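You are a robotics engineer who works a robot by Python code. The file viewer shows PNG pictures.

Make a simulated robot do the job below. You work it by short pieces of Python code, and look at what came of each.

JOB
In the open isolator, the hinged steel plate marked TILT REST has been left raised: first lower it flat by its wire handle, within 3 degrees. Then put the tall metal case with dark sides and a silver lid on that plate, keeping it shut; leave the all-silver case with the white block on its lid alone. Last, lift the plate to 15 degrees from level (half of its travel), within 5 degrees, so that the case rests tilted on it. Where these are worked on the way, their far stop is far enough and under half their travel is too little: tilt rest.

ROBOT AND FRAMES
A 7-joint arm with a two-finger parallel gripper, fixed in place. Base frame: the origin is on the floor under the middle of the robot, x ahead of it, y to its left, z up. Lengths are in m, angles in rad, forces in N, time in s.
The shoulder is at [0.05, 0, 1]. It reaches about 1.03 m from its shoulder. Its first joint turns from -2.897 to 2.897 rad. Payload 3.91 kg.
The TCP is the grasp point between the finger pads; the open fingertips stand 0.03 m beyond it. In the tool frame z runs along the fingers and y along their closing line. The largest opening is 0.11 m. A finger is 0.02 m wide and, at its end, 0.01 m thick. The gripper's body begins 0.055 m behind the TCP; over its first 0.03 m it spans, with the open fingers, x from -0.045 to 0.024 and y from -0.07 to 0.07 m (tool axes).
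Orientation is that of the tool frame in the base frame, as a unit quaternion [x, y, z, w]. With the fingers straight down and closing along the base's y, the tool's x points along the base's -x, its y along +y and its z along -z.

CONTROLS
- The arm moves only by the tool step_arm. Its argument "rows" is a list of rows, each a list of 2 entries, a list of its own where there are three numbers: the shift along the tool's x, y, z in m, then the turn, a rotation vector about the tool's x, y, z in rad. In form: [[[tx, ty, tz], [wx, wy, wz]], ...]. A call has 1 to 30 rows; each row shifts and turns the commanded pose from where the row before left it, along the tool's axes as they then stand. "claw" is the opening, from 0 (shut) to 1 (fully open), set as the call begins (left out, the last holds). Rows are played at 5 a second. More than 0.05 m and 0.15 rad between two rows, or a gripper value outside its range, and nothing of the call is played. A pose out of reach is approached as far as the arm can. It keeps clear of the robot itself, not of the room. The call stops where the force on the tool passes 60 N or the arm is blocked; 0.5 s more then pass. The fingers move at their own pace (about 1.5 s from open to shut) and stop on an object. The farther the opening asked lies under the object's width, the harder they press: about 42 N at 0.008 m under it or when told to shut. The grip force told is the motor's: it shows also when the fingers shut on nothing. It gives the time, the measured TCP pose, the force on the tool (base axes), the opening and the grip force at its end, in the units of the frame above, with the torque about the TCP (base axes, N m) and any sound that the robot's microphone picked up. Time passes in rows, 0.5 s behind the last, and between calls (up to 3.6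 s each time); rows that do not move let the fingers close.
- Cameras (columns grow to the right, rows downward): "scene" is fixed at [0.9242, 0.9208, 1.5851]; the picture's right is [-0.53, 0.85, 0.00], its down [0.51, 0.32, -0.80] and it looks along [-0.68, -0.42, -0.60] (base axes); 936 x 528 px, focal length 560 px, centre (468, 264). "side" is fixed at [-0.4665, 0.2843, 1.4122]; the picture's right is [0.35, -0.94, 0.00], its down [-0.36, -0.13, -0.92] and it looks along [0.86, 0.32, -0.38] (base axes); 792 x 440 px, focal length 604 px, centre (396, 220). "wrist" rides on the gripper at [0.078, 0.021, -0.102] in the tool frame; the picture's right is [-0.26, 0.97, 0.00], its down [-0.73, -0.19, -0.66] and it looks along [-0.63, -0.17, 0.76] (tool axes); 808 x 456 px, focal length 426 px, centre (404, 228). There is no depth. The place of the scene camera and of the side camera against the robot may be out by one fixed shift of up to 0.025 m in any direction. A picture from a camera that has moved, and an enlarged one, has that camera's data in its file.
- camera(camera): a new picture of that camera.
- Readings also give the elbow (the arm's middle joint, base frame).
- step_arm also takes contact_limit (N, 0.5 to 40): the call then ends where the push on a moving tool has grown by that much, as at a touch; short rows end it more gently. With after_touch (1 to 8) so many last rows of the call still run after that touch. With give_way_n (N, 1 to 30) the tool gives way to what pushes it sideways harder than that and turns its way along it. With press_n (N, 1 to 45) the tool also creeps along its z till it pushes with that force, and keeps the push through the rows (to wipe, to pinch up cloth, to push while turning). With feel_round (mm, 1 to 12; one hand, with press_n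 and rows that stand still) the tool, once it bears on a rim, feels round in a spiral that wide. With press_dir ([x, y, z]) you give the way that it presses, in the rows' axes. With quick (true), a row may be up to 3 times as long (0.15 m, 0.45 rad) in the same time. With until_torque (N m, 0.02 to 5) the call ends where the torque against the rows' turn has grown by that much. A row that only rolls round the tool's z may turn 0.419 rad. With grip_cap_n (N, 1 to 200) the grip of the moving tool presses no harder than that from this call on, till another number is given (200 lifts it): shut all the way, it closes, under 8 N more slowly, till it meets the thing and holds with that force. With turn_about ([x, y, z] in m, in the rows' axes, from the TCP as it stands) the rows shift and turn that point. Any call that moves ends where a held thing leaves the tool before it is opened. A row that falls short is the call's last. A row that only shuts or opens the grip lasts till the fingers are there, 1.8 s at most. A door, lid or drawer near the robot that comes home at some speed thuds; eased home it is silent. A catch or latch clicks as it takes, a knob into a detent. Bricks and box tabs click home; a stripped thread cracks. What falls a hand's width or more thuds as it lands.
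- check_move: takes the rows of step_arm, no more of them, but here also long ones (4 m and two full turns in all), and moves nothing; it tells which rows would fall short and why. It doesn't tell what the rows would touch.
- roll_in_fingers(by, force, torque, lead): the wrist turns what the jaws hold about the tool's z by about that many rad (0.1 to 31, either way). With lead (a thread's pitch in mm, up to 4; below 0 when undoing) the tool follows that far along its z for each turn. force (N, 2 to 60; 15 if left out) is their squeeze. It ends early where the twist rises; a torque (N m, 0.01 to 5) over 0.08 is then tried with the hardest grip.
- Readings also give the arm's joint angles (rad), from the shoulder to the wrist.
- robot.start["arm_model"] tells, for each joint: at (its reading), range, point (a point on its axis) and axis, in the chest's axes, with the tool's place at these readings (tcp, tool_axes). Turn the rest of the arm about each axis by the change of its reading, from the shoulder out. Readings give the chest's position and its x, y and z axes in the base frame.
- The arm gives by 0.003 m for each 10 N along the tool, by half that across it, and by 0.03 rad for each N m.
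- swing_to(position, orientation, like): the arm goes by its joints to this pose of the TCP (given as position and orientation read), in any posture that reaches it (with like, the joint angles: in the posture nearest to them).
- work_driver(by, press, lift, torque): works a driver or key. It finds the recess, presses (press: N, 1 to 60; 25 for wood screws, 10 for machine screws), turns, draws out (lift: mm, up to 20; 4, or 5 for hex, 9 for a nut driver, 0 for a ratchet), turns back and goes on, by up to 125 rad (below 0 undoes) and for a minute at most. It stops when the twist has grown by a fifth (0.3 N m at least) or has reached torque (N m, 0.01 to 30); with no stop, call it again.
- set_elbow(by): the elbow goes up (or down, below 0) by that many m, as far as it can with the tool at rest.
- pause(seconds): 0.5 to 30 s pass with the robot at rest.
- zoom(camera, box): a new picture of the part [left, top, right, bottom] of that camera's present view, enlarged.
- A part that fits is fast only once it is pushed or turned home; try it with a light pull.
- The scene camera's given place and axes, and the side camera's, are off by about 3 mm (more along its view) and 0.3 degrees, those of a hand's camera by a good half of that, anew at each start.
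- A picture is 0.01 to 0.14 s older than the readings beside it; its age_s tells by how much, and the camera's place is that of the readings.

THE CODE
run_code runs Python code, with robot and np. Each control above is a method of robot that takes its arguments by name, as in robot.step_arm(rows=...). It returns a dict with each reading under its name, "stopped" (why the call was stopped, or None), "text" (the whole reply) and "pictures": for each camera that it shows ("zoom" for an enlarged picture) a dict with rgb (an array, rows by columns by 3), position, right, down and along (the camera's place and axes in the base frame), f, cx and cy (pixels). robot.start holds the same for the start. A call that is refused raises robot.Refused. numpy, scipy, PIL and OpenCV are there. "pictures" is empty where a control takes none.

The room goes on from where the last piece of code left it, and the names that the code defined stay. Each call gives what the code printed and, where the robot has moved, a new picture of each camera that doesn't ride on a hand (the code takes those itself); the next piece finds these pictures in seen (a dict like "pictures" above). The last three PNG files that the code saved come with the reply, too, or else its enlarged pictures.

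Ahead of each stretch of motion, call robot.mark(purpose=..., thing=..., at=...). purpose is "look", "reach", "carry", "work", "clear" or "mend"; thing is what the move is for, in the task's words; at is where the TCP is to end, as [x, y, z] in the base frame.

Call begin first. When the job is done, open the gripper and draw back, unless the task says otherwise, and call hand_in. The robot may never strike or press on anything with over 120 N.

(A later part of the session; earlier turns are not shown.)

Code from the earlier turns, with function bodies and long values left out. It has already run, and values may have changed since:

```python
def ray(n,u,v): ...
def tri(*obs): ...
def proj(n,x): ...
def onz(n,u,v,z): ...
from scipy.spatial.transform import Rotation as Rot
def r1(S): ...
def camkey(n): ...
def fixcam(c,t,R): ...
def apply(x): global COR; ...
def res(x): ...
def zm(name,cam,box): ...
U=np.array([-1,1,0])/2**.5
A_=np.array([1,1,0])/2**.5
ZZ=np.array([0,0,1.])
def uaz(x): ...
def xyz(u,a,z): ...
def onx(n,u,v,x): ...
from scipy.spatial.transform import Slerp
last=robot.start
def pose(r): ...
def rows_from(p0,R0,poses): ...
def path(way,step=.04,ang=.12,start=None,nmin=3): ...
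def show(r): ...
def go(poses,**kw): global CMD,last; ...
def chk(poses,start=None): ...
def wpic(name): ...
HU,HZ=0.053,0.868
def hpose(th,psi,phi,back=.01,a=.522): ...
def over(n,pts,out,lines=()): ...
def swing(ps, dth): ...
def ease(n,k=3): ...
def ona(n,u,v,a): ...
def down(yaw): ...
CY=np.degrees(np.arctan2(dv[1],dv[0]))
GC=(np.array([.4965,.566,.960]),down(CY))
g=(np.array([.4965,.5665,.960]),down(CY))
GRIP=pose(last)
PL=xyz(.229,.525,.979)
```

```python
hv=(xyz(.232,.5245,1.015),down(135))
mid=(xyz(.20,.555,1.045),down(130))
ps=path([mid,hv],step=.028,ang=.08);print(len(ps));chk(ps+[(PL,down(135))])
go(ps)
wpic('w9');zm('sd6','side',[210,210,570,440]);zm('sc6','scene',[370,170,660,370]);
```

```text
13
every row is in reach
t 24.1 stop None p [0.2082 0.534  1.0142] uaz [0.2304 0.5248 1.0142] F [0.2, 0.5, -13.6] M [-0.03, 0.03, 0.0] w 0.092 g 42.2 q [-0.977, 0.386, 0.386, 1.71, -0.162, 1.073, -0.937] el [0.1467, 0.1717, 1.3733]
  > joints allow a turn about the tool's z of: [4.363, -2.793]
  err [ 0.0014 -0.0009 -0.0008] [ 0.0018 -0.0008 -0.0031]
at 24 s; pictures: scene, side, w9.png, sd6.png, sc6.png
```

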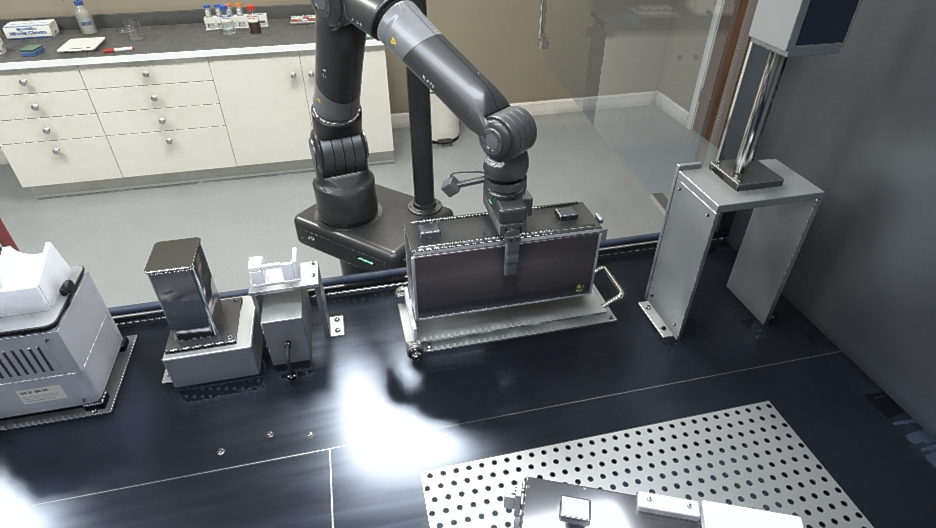

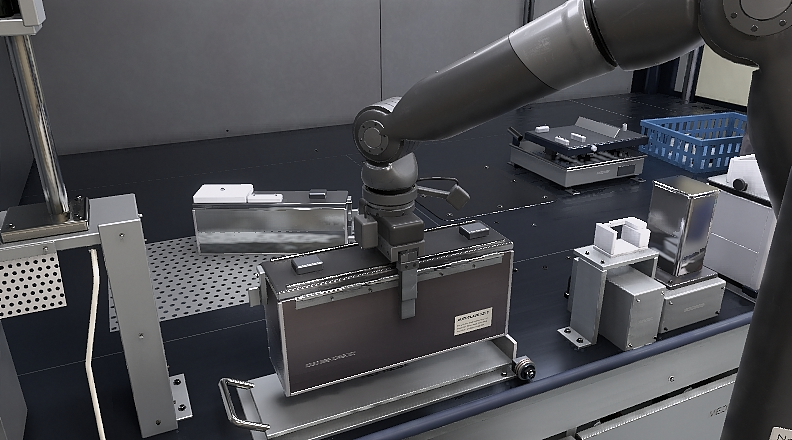

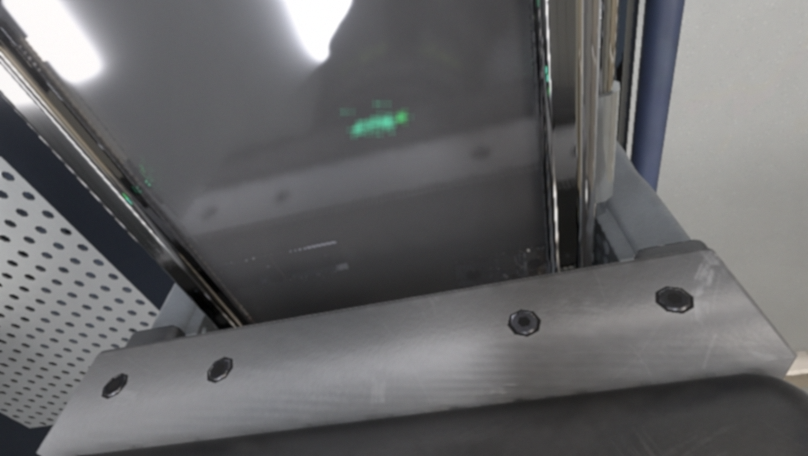

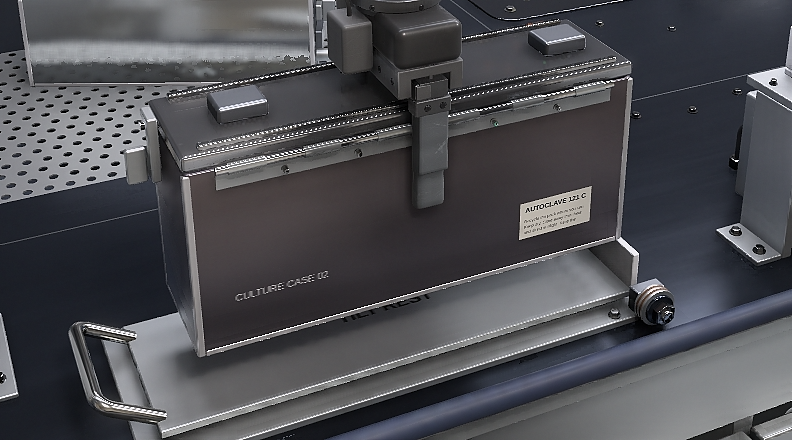

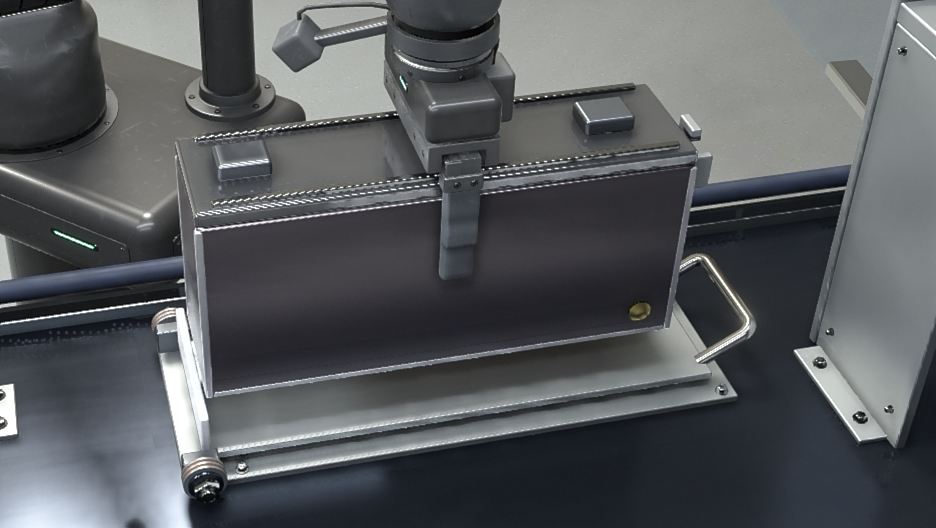

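```python
for k,o in dict(A=[('sc6',177,139),('sd6',632,63)],B=[('sc6',196,215),('sd6',569,23)],C=[('sc6',697,151),('sd6',147,102)],D=[('sc6',646,84),('sd6',181,158)],lipn=[('sc6',184,309),('sd6',633,255)],wing=[('sc6',712,154),('sd6',124,151)]).items():
    x,e=tri(*o);print(k,uaz(x),np.array(e))
for n,q in[('sc6',(207,398)),('sc6',(670,327)),('sd6',(198,357)),('sd6',(620,238))]: print(n,uaz(onz(n,*q,.906)))
print('lip',uaz(ona('sc6',209,422,.5875)),uaz(ona('sc6',212,450,.5875)),uaz(ona('sd6',632,255,.4675)))
print('bar',uaz(tri(('sc3',380,137),('sd3',165,345))[0]),uaz(tri(('sc3',492,292),('sd3',116,152))[0]))
```

```text
A [0.0644 0.4839 1.0546] [0.0002 0.0002]
B [0.064  0.5689 1.0528] [0.0001 0.0001]
C [0.3909 0.571  1.0521] [0.0007 0.0007]
D [0.39   0.4857 1.0533] [0.0001 0.0001]
lipn [0.0607 0.4689 0.9008] [0. 0.]
wing [0.4137 0.5485 1.0318] [0.0002 0.0002]
sc6 [0.0617 0.572  0.906 ]
sc6 [0.3907 0.5735 0.906 ]
sd6 [0.3908 0.484  0.906 ]
sd6 [0.0613 0.4857 0.906 ]
lip [0.0602 0.5875 0.8988] [0.0608 0.5875 0.873 ] [0.0626 0.4675 0.9022]
bar [0.4571 0.4858 0.8907] [0.4563 0.5697 0.8908]
at 24 s; pictures: none, as the robot has not moved
```

```python
CMD=pose(last)
ps=[(xyz(u,.5245,z),down(135)) for u,z in[(.2335,1.013),(.235,1.009),(.235,1.004),(.235,.999),(.2345,.994),(.234,.989),(.234,.985),(.234,.982),(.234,.979),(.234,.976),(.234,.973),(.234,.970),(.234,.967)]]
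go(ps,contact_limit=12)
zm('sd7','side',[210,230,570,440]);zm('sc7','scene',[370,190,660,370]);
```

```text
t 27.2 stop stopped in row 13: the force on the tool changed by as much as was asked; the commanded pose now lies on the row's line, as far along as the tool got p [0.2046 0.5373 0.9783] uaz [0.2353 0.5246 0.9783] F [-1.4, 0.5, -12.8] M [0.1, 0.16, 0.02] w 0.092 g 42.1 q [-0.988, 0.429, 0.386, 1.749, -0.185, 0.997, -0.92] el [0.1513, 0.1815, 1.3663]
  > joints allow a turn about the tool's z of: [4.363, -2.793]
  > stopped in row 13: the force on the tool changed by as much as was asked; the commanded pose now lies on the row's line, as far along as the tool got
  err [-0.0008  0.001   0.0113] [0.0052 0.0022 0.0058]
at 27 s; pictures: scene, side, sd7.png, sc7.png
```

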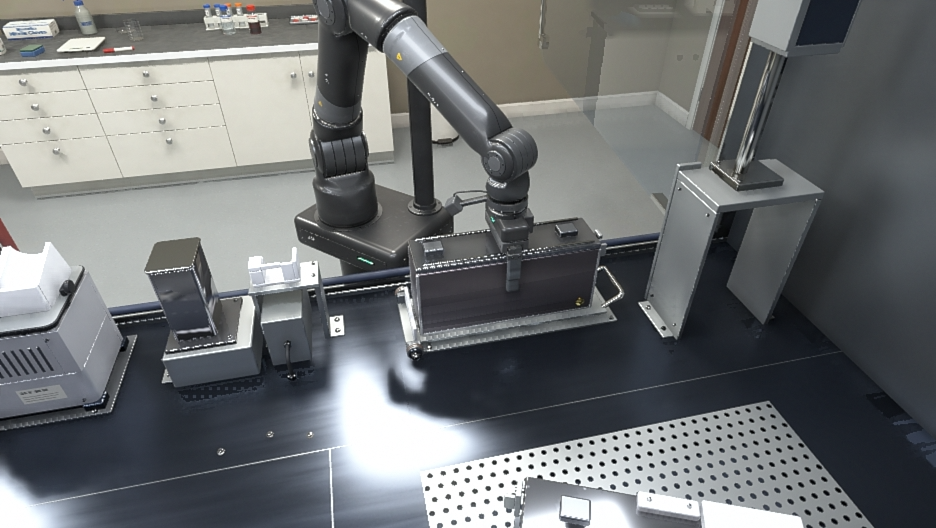

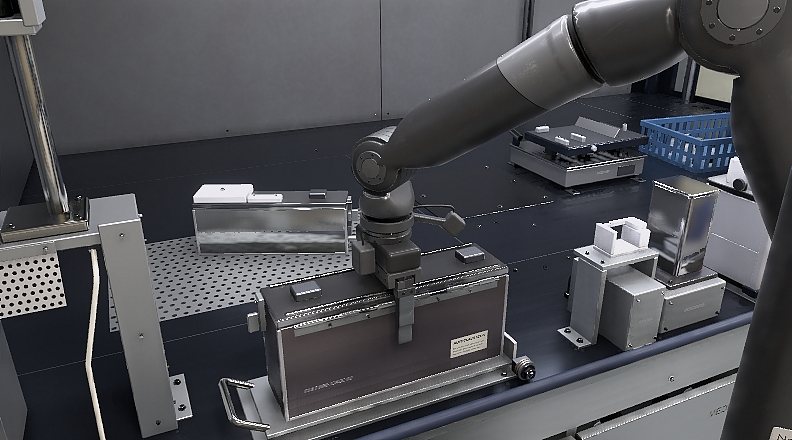

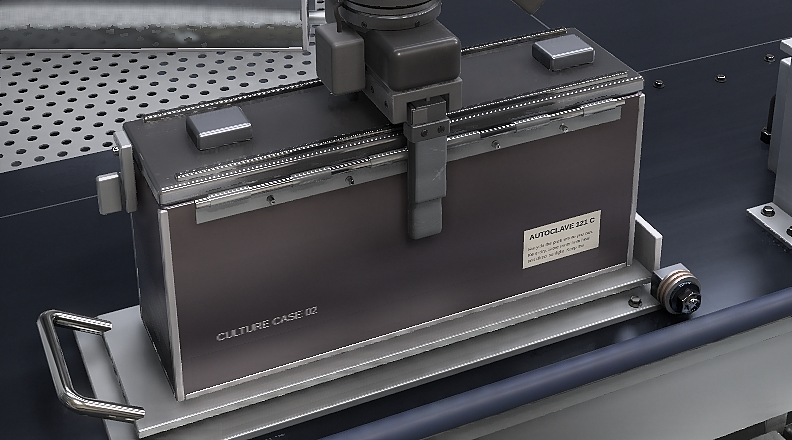

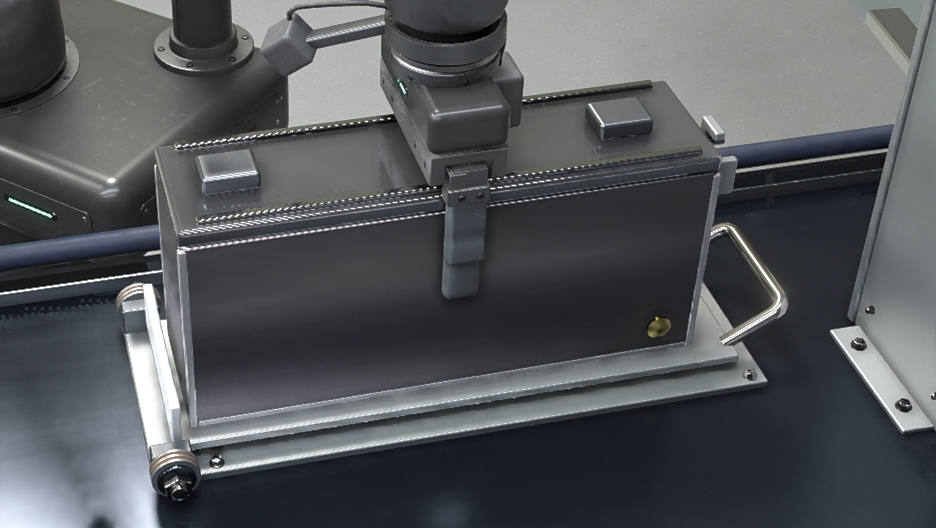

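```python
p0,R0=CMD
go([(p0-.0025*U,R0),(p0-.004*U-.001*ZZ,R0),(p0-.004*U-.0035*ZZ,R0)])
def boxpts(lo,hi,s=.006):
    ax=[np.linspace(l,h,max(2,int((h-l)/s)+1)) for l,h in zip(lo,hi)]
    return np.stack(np.meshgrid(*ax),-1).reshape(-1,3)
def hand(w):
    h=w/2;B=[]
    for s in(1,-1):
        B+= [boxpts([-.01,h,.005],[.01,h+.01,.03],.003)*[1,s,1],boxpts([-.012,h,-.055],[.012,h+.017,.005])*[1,s,1]]
    B+=[boxpts([-.028,-.07,-.11],[.028,.07,-.055]),boxpts([-.05,-.022,-.115],[-.02,.022,-.055]),boxpts([-.04,-.04,-.16],[.04,.04,-.11],.01),boxpts([-.05,-.05,-.25],[.05,.05,-.16],.01),boxpts([.06,0,-.135],[.11,.048,-.085],.01)]
    return np.concatenate(B)
OB=dict(case=([.062,.476,.87],[.394,.574,1.023]),blk=([.33,.51,1.02],[.365,.545,1.035]),latch=([.39,.52,.95],[.417,.558,1.032]),stand=([.515,.548,.85],[.75,.675,1.146]),box=([.575,.56,1.14],[.68,.645,1.6]),plate=([.05,.467,.85],[.423,.588,.871]),table=([-1,.37,.5],[1,1.5,.853]),rail=([-1,.36,.5],[1,.42,.875]))
def clear(ps,w):
    H=hand(w);out={k:9 for k in OB}
    for p,R in ps:
        X=p+R.apply(H);X=np.c_[X@U,X@A_,X[:,2]]
        for k,(lo,hi) in OB.items():
            out[k]=min(out[k],np.linalg.norm(np.maximum(0,np.maximum(lo-X,X-hi)),axis=1).min())
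    return {k:round(float(v),3) for k,v in out.items()}
TF=np.radians(-.25)
print(uaz(hpose(TF,0,0,back=0)[0]))
for psi in(15,20,25,30):
  for phi in(30,35,40):
    print(psi,phi,clear([hpose(TF,psi,phi,back=b,a=.52) for b in(.008,.03,.06)],.03))
```

```text
t 27.9 stop None p [0.2091 0.5333 0.9781] uaz [0.2292 0.525  0.9781] F [-1.4, 1.0, -8.2] M [-0.13, 0.01, -0.15] w 0.092 g 41.7 q [-0.979, 0.424, 0.386, 1.756, -0.183, 0.995, -0.929] el [0.1518, 0.1798, 1.3689]
  > joints allow a turn about the tool's z of: [4.363, -2.793]
  err [ 0.0017 -0.0012  0.0033] [-0.0026 -0.0011 -0.0018]
[0.4576 0.522  0.8914]
15 30 {'case': 0.008, 'blk': 0.055, 'latch': 0.007, 'stand': 0.022, 'box': 0.12, 'plate': 0.006, 'table': 0.009, 'rail': 0.028}
15 35 {'case': 0.008, 'blk': 0.057, 'latch': 0.013, 'stand': 0.028, 'box': 0.138, 'plate': 0.006, 'table': 0.009, 'rail': 0.016}
15 40 {'case': 0.008, 'blk': 0.06, 'latch': 0.019, 'stand': 0.032, 'box': 0.155, 'plate': 0.006, 'table': 0.009, 'rail': 0.004}
20 30 {'case': 0.014, 'blk': 0.062, 'latch': 0.007, 'stand': 0.019, 'box': 0.122, 'plate': 0.007, 'table': 0.007, 'rail': 0.024}
20 35 {'case': 0.014, 'blk': 0.063, 'latch': 0.013, 'stand': 0.025, 'box': 0.14, 'plate': 0.007, 'table': 0.007, 'rail': 0.012}
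20 40 {'case': 0.013, 'blk': 0.065, 'latch': 0.019, 'stand': 0.031, 'box': 0.157, 'plate': 0.008, 'table': 0.008, 'rail': 0.0}
25 30 {'case': 0.02, 'blk': 0.069, 'latch': 0.01, 'stand': 0.017, 'box': 0.122, 'plate': 0.009, 'table': 0.006, 'rail': 0.019}
25 35 {'case': 0.019, 'blk': 0.069, 'latch': 0.015, 'stand': 0.023, 'box': 0.14, 'plate': 0.01, 'table': 0.006, 'rail': 0.008}
25 40 {'case': 0.019, 'blk': 0.07, 'latch': 0.02, 'stand': 0.03, 'box': 0.157, 'plate': 0.01, 'table': 0.007, 'rail': 0.0}
30 30 {'case': 0.026, 'blk': 0.075, 'latch': 0.016, 'stand': 0.016, 'box': 0.122, 'plate': 0.011, 'table': 0.005, 'rail': 0.014}
30 35 {'case': 0.025, 'blk': 0.075, 'latch': 0.019, 'stand': 0.023, 'box': 0.14, 'plate': 0.011, 'table': 0.005, 'rail': 0.004}
30 40 {'case': 0.024, 'blk': 0.075, 'latch': 0.023, 'stand': 0.03, 'box': 0.157, 'plate': 0.012, 'table': 0.006, 'rail': 0.0}
at 28 s; pictures: scene, side
```

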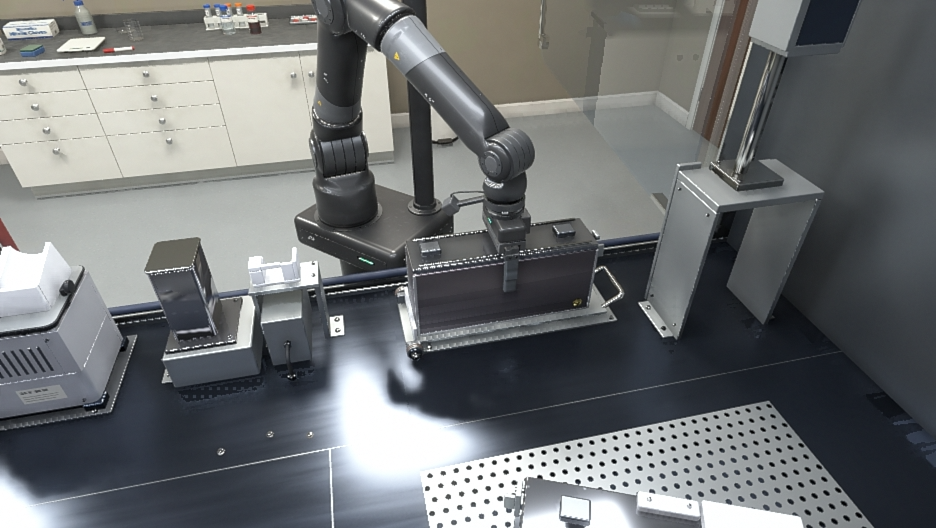

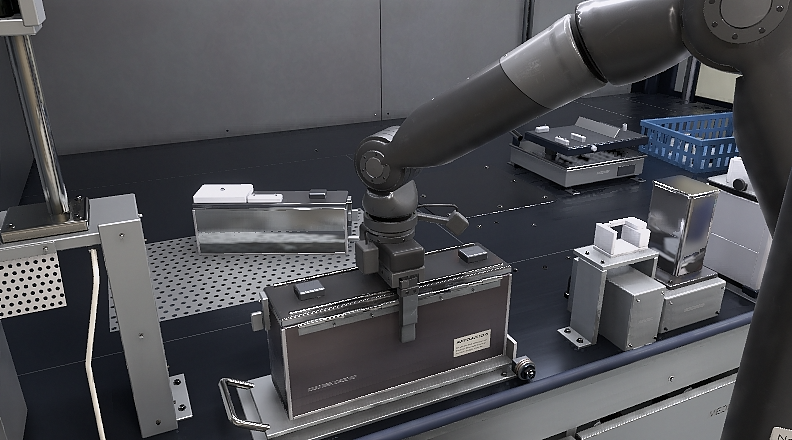

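```python
p0,R0=pose(last)
up=(np.array([p0[0],p0[1],1.075]),down(135))
PSI,PHI,AG=24,32,.515
pre=hpose(TF,PSI,PHI,back=.062,a=AG)
sl=Slerp([0,1],Rot.concatenate([up[1],pre[1]]))
way=[(xyz(.33,.485,1.085),sl(.35)),(xyz(.44,.455,1.045),sl(.8)),(xyz(.483,.46,.98),pre[1]),pre]
ps2=path(way,start=up);print(len(ps2),uaz(pre[0]))
print(clear(ps2[:9],.11),clear(ps2[7:],.035))
ps1=path([up],step=.03)
chk(ps1+ps2+[hpose(TF,PSI,PHI,a=AG),hpose(.26,PSI,PHI,a=AG)])
robot.mark(purpose='clear',thing='tall metal case with dark sides',at=up[0].tolist())
go([CMD],claw=1)
CMD=pose(last)
go(path([up],step=.03))
wpic('w10');
```

```text
17 [0.4792 0.4821 0.9394]
{'case': 0.024, 'blk': 0.028, 'latch': 0.051, 'stand': 0.109, 'box': 0.162, 'plate': 0.154, 'table': 0.168, 'rail': 0.146} {'case': 0.013, 'blk': 0.025, 'latch': 0.032, 'stand': 0.046, 'box': 0.128, 'plate': 0.055, 'table': 0.047, 'rail': 0.059}
every row is in reach
t 28.7 stop None p [0.2101 0.5336 0.9746] uaz [0.2287 0.5259 0.9746] F [-0.4, 0.4, -1.2] M [0.05, -0.02, -0.01] w 0.1097 g 0.1 q [-0.979, 0.429, 0.384, 1.758, -0.187, 0.988, -0.927] el [0.156, 0.1818, 1.3698]
  > mean force: [-0.56, -0.6, 0.16]
  > joints allow a turn about the tool's z of: [4.363, -2.793]
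  err [ 0.0027 -0.0009 -0.0002] [-0.0026 -0.0011 -0.0018]
t 30.3 stop None p [0.2081 0.5324 1.0739] uaz [0.2293 0.5236 1.0739] F [0.2, 0.1, 0.8] M [0.0, -0.01, 0.03] w 0.1097 g 0.1 q [-0.962, 0.339, 0.412, 1.623, -0.148, 1.213, -0.948] el [0.1342, 0.1536, 1.3841]
  > joints allow a turn about the tool's z of: [4.189, -2.793]
  err [-0.001  -0.0009 -0.0011] [-0.0004 -0.0063 -0.0031]
at 30 s; pictures: scene, side, w10.png
```

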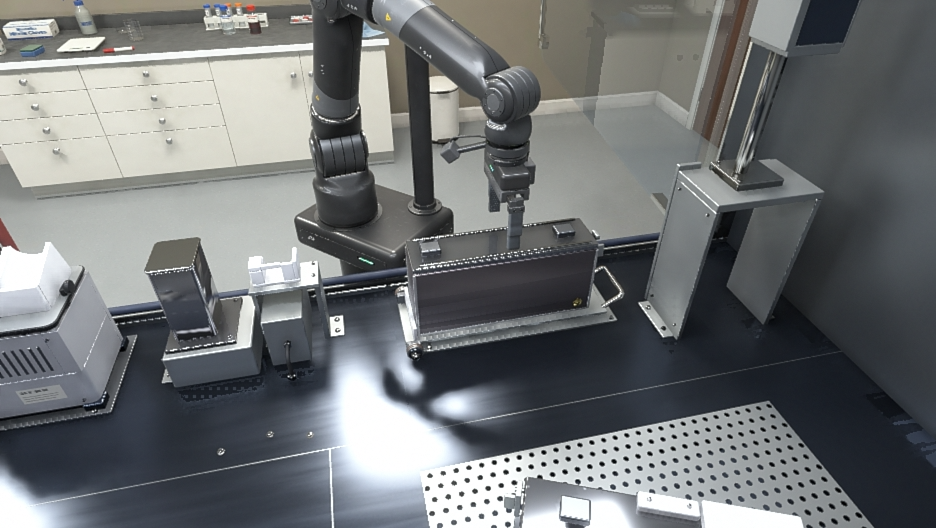

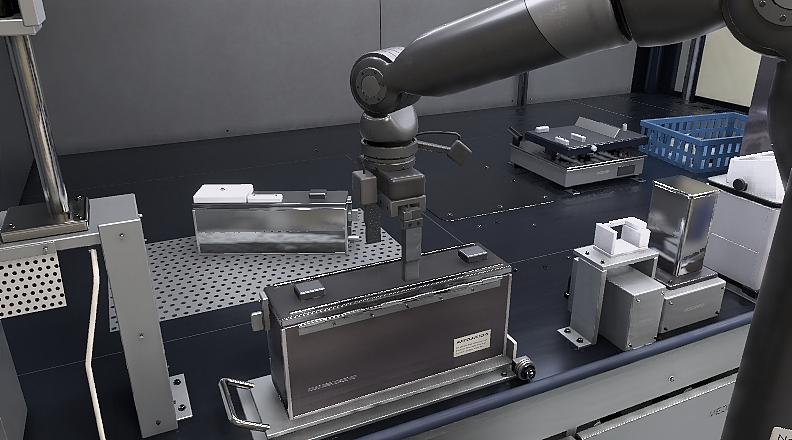

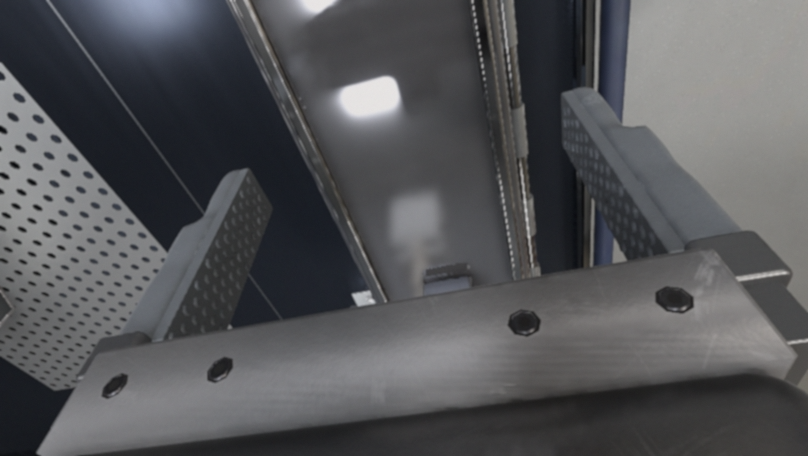

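```python
way=[(xyz(.33,.48,1.088),sl(.35)),(xyz(.448,.448,1.058),sl(.8)),(xyz(.485,.458,.985),pre[1]),pre]
ps2=path(way);print(len(ps2),clear(ps2[:9],.11),clear(ps2[7:],.035))
robot.mark(purpose='reach',thing='wire handle of the tilt rest',at=hpose(TF,PSI,PHI,a=AG)[0].tolist())
go(ps2,claw=.28);wpic('w11')
pts=[xyz(.457,a,.891) for a in np.linspace(.487,.568,7)]
p,R=pose(last)
over('w11',pts,'o1.png',[(p,p+R.apply([0,0,.062]))])
print(R.inv().apply(xyz(.457,AG,.891)-p))
zm('sc8','scene',[540,170,740,340]);
```

```text
17 {'case': 0.025, 'blk': 0.037, 'latch': 0.052, 'stand': 0.111, 'box': 0.161, 'plate': 0.162, 'table': 0.174, 'rail': 0.152} {'case': 0.027, 'blk': 0.033, 'latch': 0.036, 'stand': 0.046, 'box': 0.125, 'plate': 0.055, 'table': 0.047, 'rail': 0.059}
t 34.3 stop None p [0.0018 0.6795 0.9372] uaz [0.4792 0.4818 0.9372] F [-0.5, 0.3, -0.4] M [0.02, 0.0, 0.01] w 0.0304 g 0.0 q [-1.772, 0.766, 0.101, 1.375, -0.824, 1.215, 1.323] el [-0.0166, 0.3126, 1.2761]
  > joints allow a turn about the tool's z of: [0.698, -4.538]
  err [-0.0003 -0.0003 -0.0022] [-0.003  -0.0059 -0.0007]
[-0.0009 -0.0009  0.0611]
at 34 s; pictures: scene, side, w11.png, o1.png, sc8.png
```

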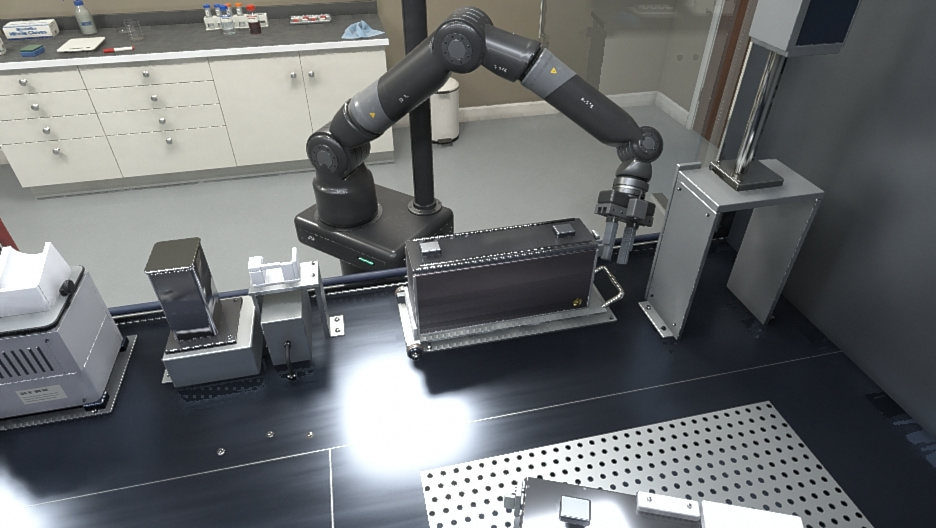

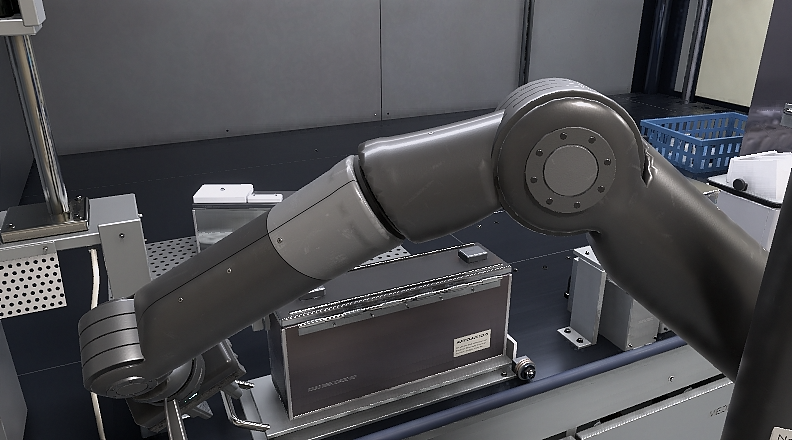

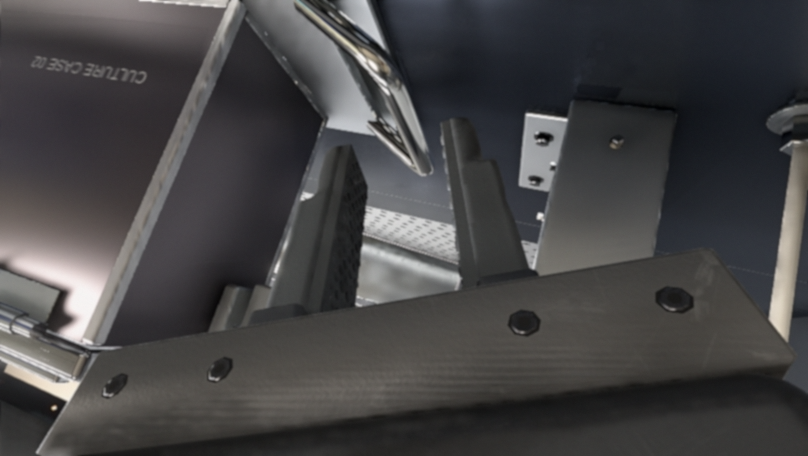

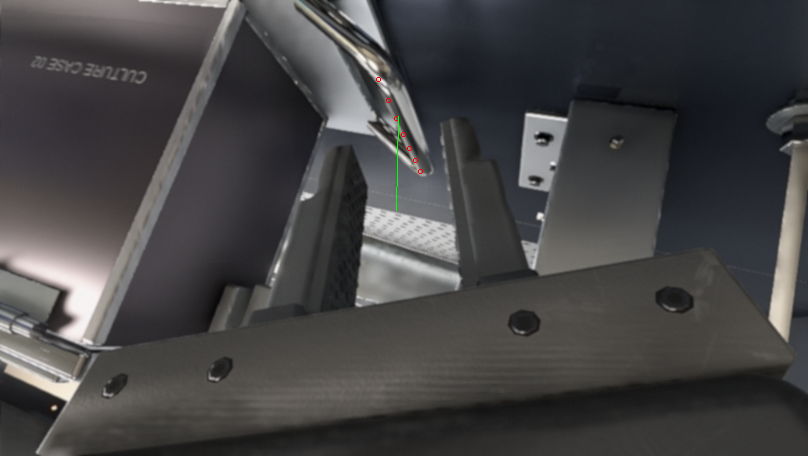

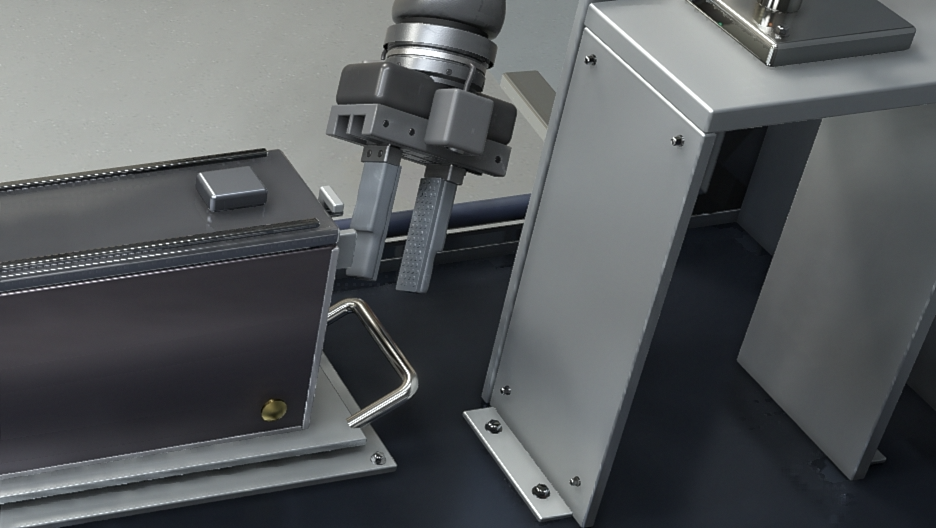

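```python
zm('w11z','wrist',[290,40,530,190]);zm('sc8z','scene',[570,250,700,325])
def tri2(*obs):
    A=[];b=[]
    for ob in obs:
        o,d=ray(*ob);o=uaz(o)[[0,2]];d=uaz(d)[[0,2]];n=np.array([-d[1],d[0]]);n/=np.linalg.norm(n);A.append(n);b.append(n@o)
    print(np.array(A));return np.linalg.lstsq(np.array(A),np.array(b),rcond=None)[0]
zm('sd8z','side',[180,360,320,438])
for n in('w11z','sc8z','sd8z'): over(n,pts,n+'o.png')
```

```text
at 34 s; pictures: w11zo.png, sc8zo.png, sd8zo.png
```

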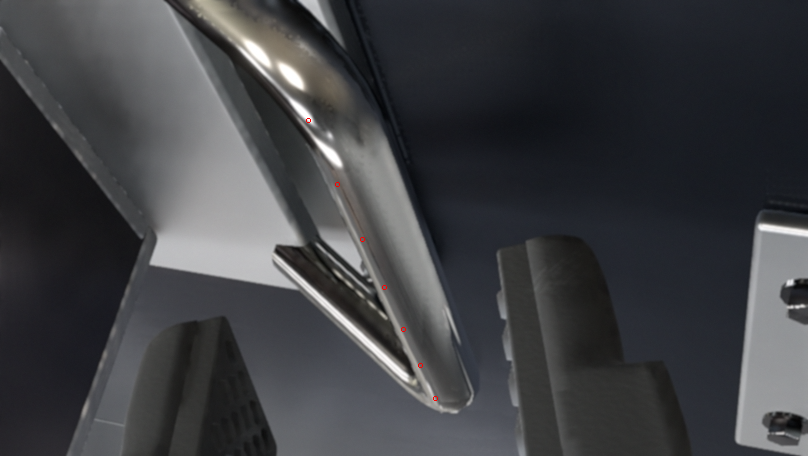

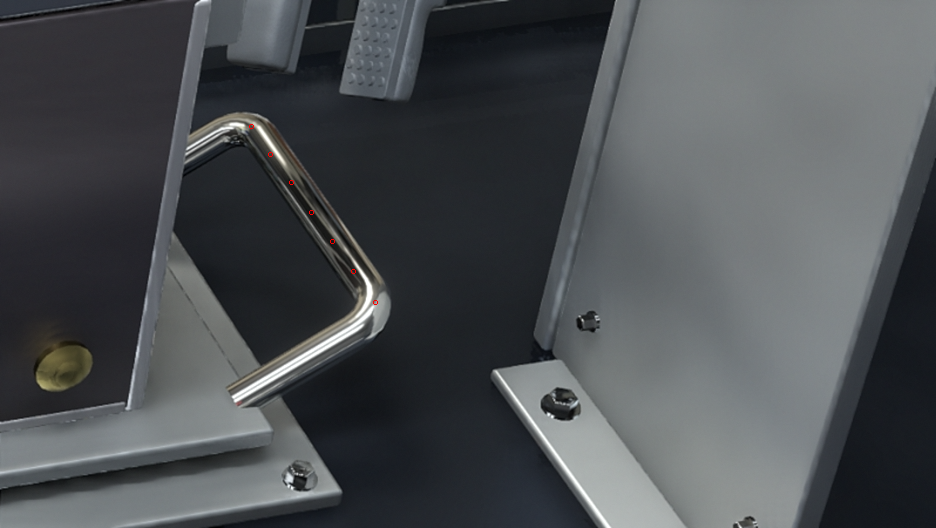

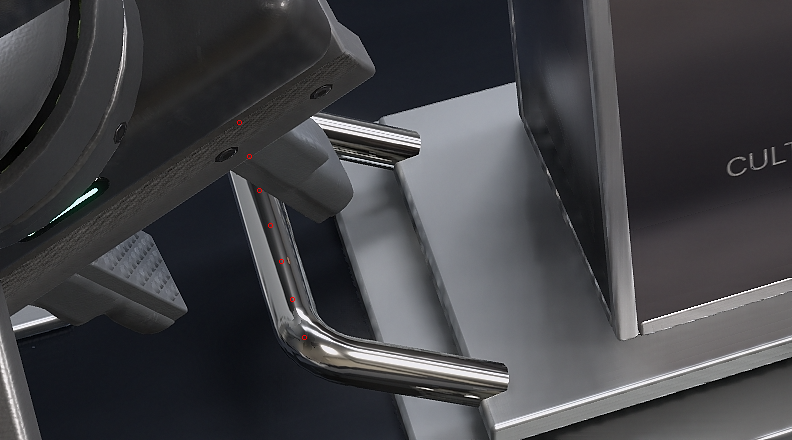

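```python
CMD=pose(last);p,R=CMD
g=(p+R.apply([-.001,.002,.051]),R)
go(path([g],step=.016))
if not last['stopped'] and np.linalg.norm(last['wrist_force'])<4: go([g],claw=0)
wpic('w12');zm('sc9','scene',[540,190,740,340]);
```

```text
t 36.0 stop None p [0.0301 0.6888 0.8984] uaz [0.4658 0.5083 0.8984] F [0.1, 1.0, -0.4] M [-0.01, 0.02, 0.02] w 0.0304 g 0.1 q [-1.738, 0.815, 0.082, 1.386, -0.848, 1.141, 1.335] el [-0.0094, 0.328, 1.2596]
  > joints allow a turn about the tool's z of: [1.047, -4.538]
  err [-0.0028  0.0008  0.0008] [-0.0015  0.0019  0.0015]
t 36.9 stop None p [0.0301 0.6886 0.899 ] uaz [0.4656 0.5082 0.899 ] F [0.7, -3.4, 0.7] M [0.0, -0.03, -0.16] w 0.0096 g 42.3 q [-1.738, 0.813, 0.08, 1.386, -0.848, 1.145, 1.337] el [-0.0071, 0.3282, 1.2614]
  > mean force: [0.75, -1.65, 0.71]
  > joints allow a turn about the tool's z of: [1.047, -4.538]
  err [-0.0028  0.0006  0.0014] [-0.0017 -0.0029 -0.0037]
at 37 s; pictures: scene, side, w12.png, sc9.png
```

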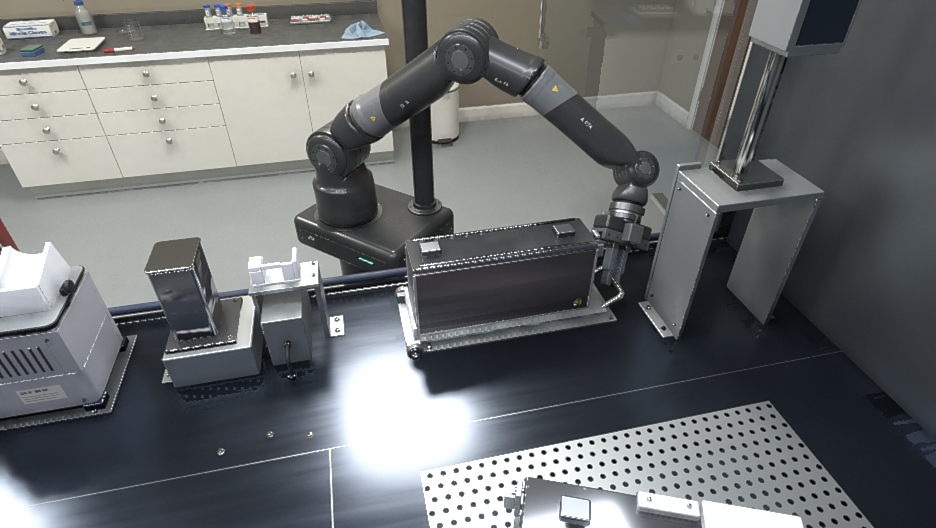

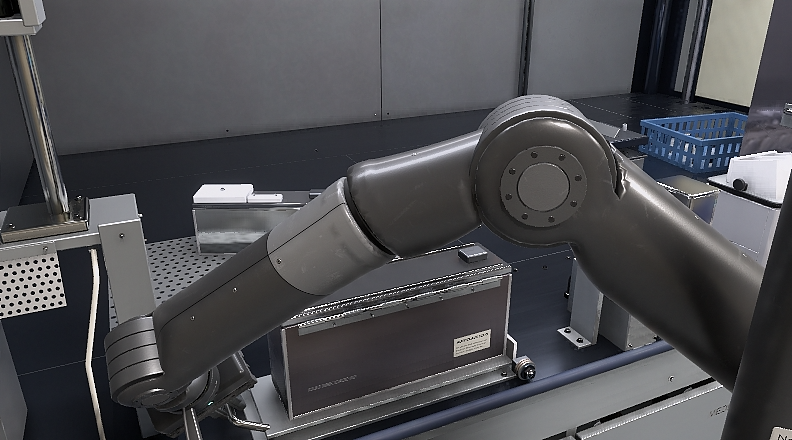

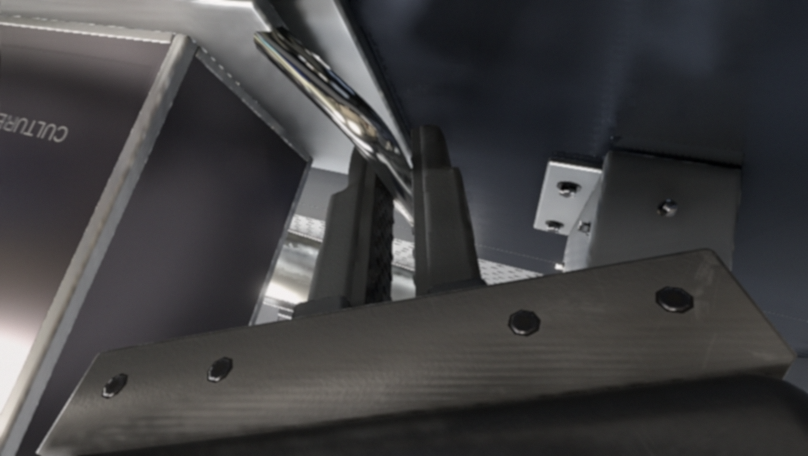

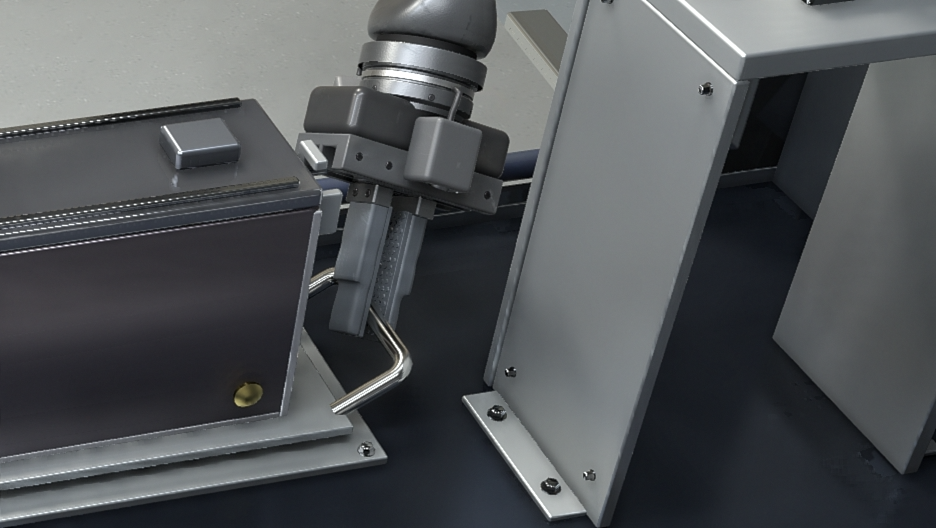

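```python
CMD=pose(last);G2=CMD
D=np.radians(16.0)
ps=[swing(G2,t*D) for t in ease(14,4)]
print(clear(ps,.01)['stand'])
robot.mark(purpose='work',thing='tilt rest, lifted to 15 degrees by its wire handle',at=ps[-1][0].tolist())
go(ps)
p=uaz(pose(last)[0]);q=uaz(G2[0]);print(np.degrees(np.arctan2(p[2]-HZ,p[0]-HU)-np.arctan2(q[2]-HZ,q[0]-HU)))
wpic('w13');zm('sc10','scene',[370,160,660,370]);zm('sd10','side',[210,200,570,440]);
```

```text
0.026
t 40.1 stop None p [0.0482 0.672  1.0075] uaz [0.4411 0.5093 1.0075] F [-0.5, -3.3, -23.7] M [0.03, 0.08, -0.25] w 0.0096 g 42.6 q [-1.628, 0.55, 0.14, 1.524, -0.742, 0.988, 1.312] el [0.0303, 0.2512, 1.3402]
  > joints allow a turn about the tool's z of: [1.745, -4.538]
  > heard: click
  err [ 0.0008  0.0007 -0.004 ] [-0.0067  0.0084 -0.002 ]
15.474521808610161
at 40 s; pictures: scene, side, w13.png, sc10.png, sd10.png
```

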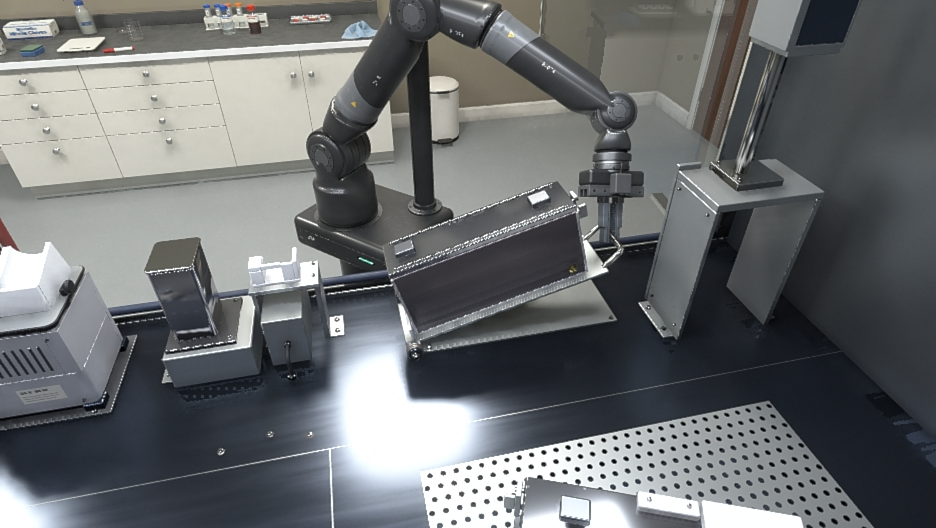

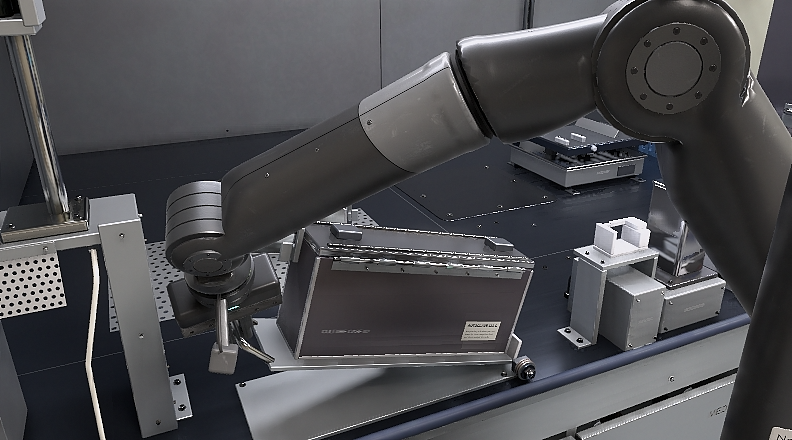

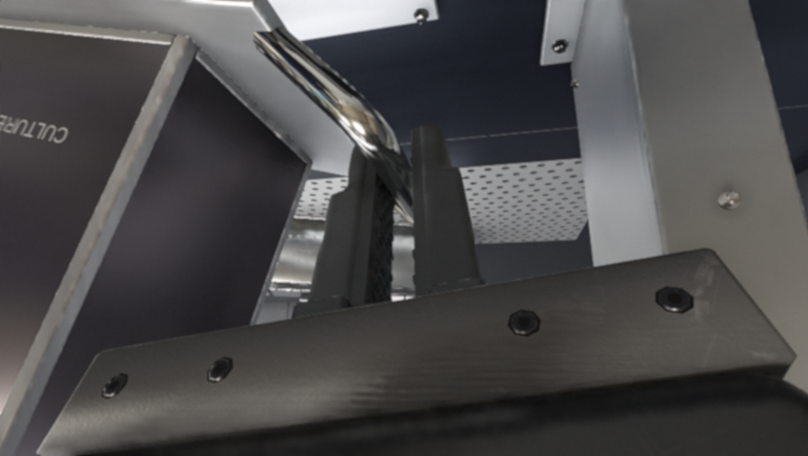

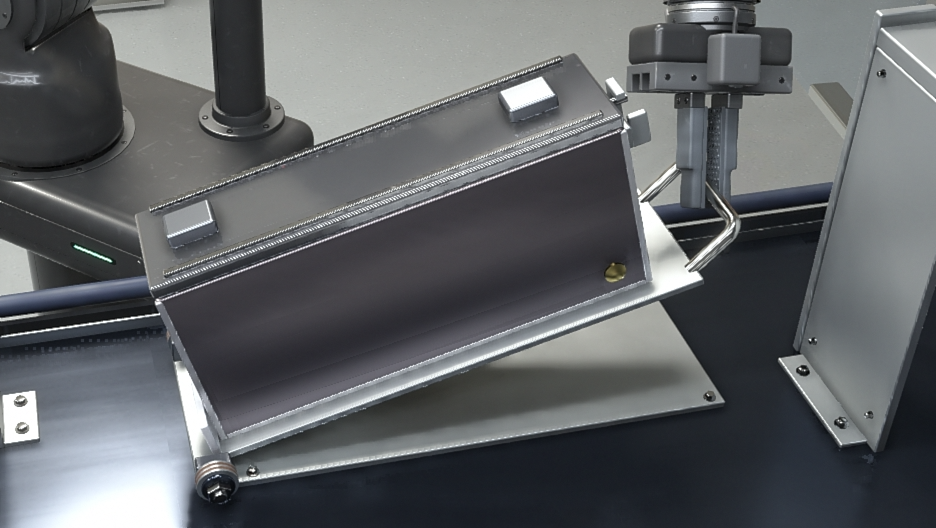

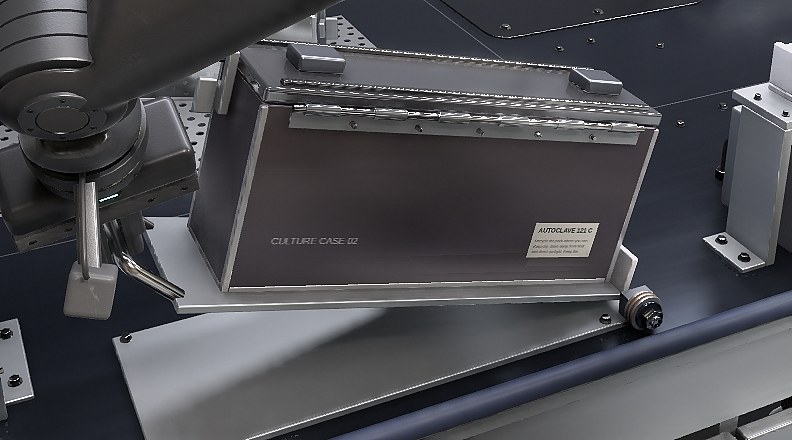

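```python
def ang(n,u,v,a):
    c=uaz(ona(n,u,v,a));return np.degrees(np.arctan2(c[2]-HZ,c[0]-HU))-.3,np.hypot(c[2]-HZ,c[0]-HU)
a1=ang('sc10',702,277,.587);a2=ang('sd10',177,306,.468);print(a1,a2)
p,R=pose(last)
END=(xyz(.43,.40,1.20),R)
if abs(a1[0]-15)<2:
    robot.mark(purpose='clear',thing='wire handle of the tilt rest',at=END[0].tolist())
    go([CMD],claw=.3)
wpic('w14');zm('sc11','scene',[370,160,660,370]);
```

```text
(np.float64(15.510491982929706), np.float64(0.3687720228089399)) (np.float64(15.259195435778695), np.float64(0.37037642705992163))
t 41.4 stop None p [0.0478 0.6712 1.0091] uaz [0.4408 0.5084 1.0091] F [0.2, -0.1, -0.1] M [-0.02, 0.04, 0.02] w 0.0328 g 0.0 q [-1.628, 0.55, 0.14, 1.522, -0.74, 0.99, 1.312] el [0.0299, 0.2557, 1.3352]
  > mean force: [0.48, -0.82, -4.73]
  > joints allow a turn about the tool's z of: [1.745, -4.538]
  err [ 0.0004 -0.0001 -0.0024] [-0.0049  0.0086 -0.0006]
at 41 s; pictures: scene, side, w14.png, sc11.png
```

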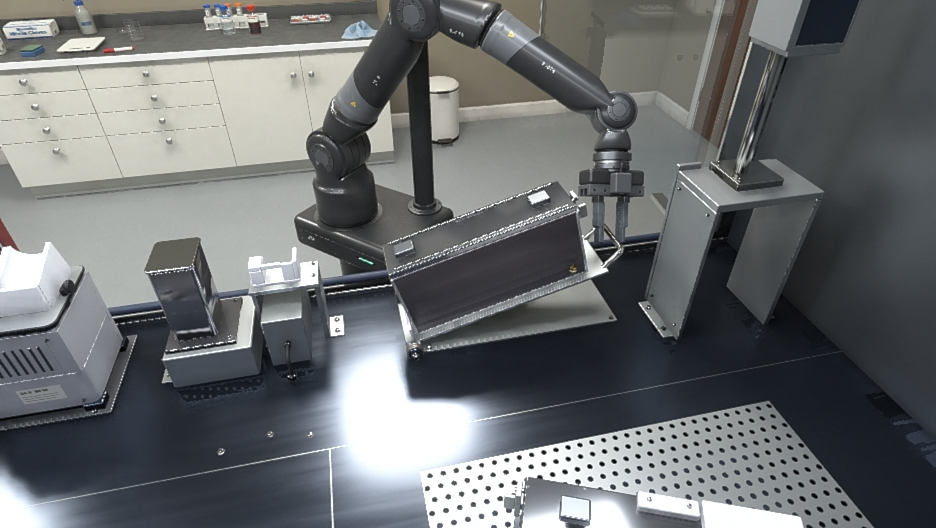

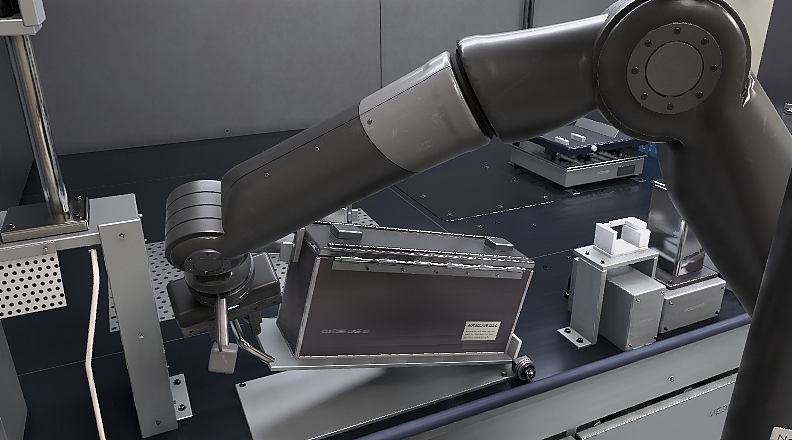

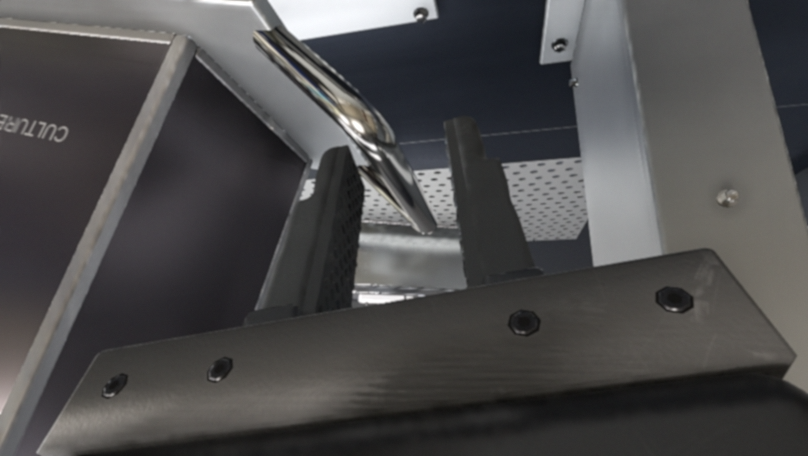

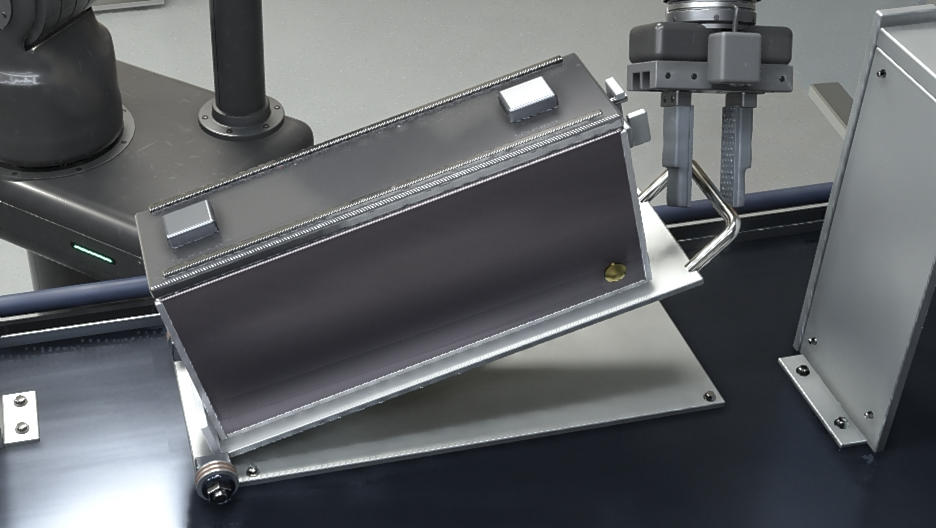

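```python
CMD=pose(last);p,R=CMD
END=(p+R.apply([0,0,-.2]),R)
robot.mark(purpose='clear',thing='wire handle of the tilt rest',at=END[0].tolist())
ps=path([END],step=.035);chk(ps)
go(ps,claw=1)
zm('sc12','scene',[370,160,660,370]);zm('sd12','side',[210,200,570,440]);
```

```text
every row is in reach
t 43.3 stop None p [-0.0418  0.6141  1.1785] uaz [0.4638 0.4047 1.1785] F [0.3, 0.0, 0.2] M [0.01, 0.01, -0.01] w 0.1097 g 0.1 q [-1.733, 0.363, 0.222, 1.381, -0.66, 1.337, 1.244] el [0.0128, 0.1823, 1.3793]
  > joints allow a turn about the tool's z of: [0.873, -4.363]
  err [ 0.0027 -0.0017  0.0009] [0.0097 0.0021 0.0093]
at 43 s; pictures: scene, side, sc12.png, sd12.png
```

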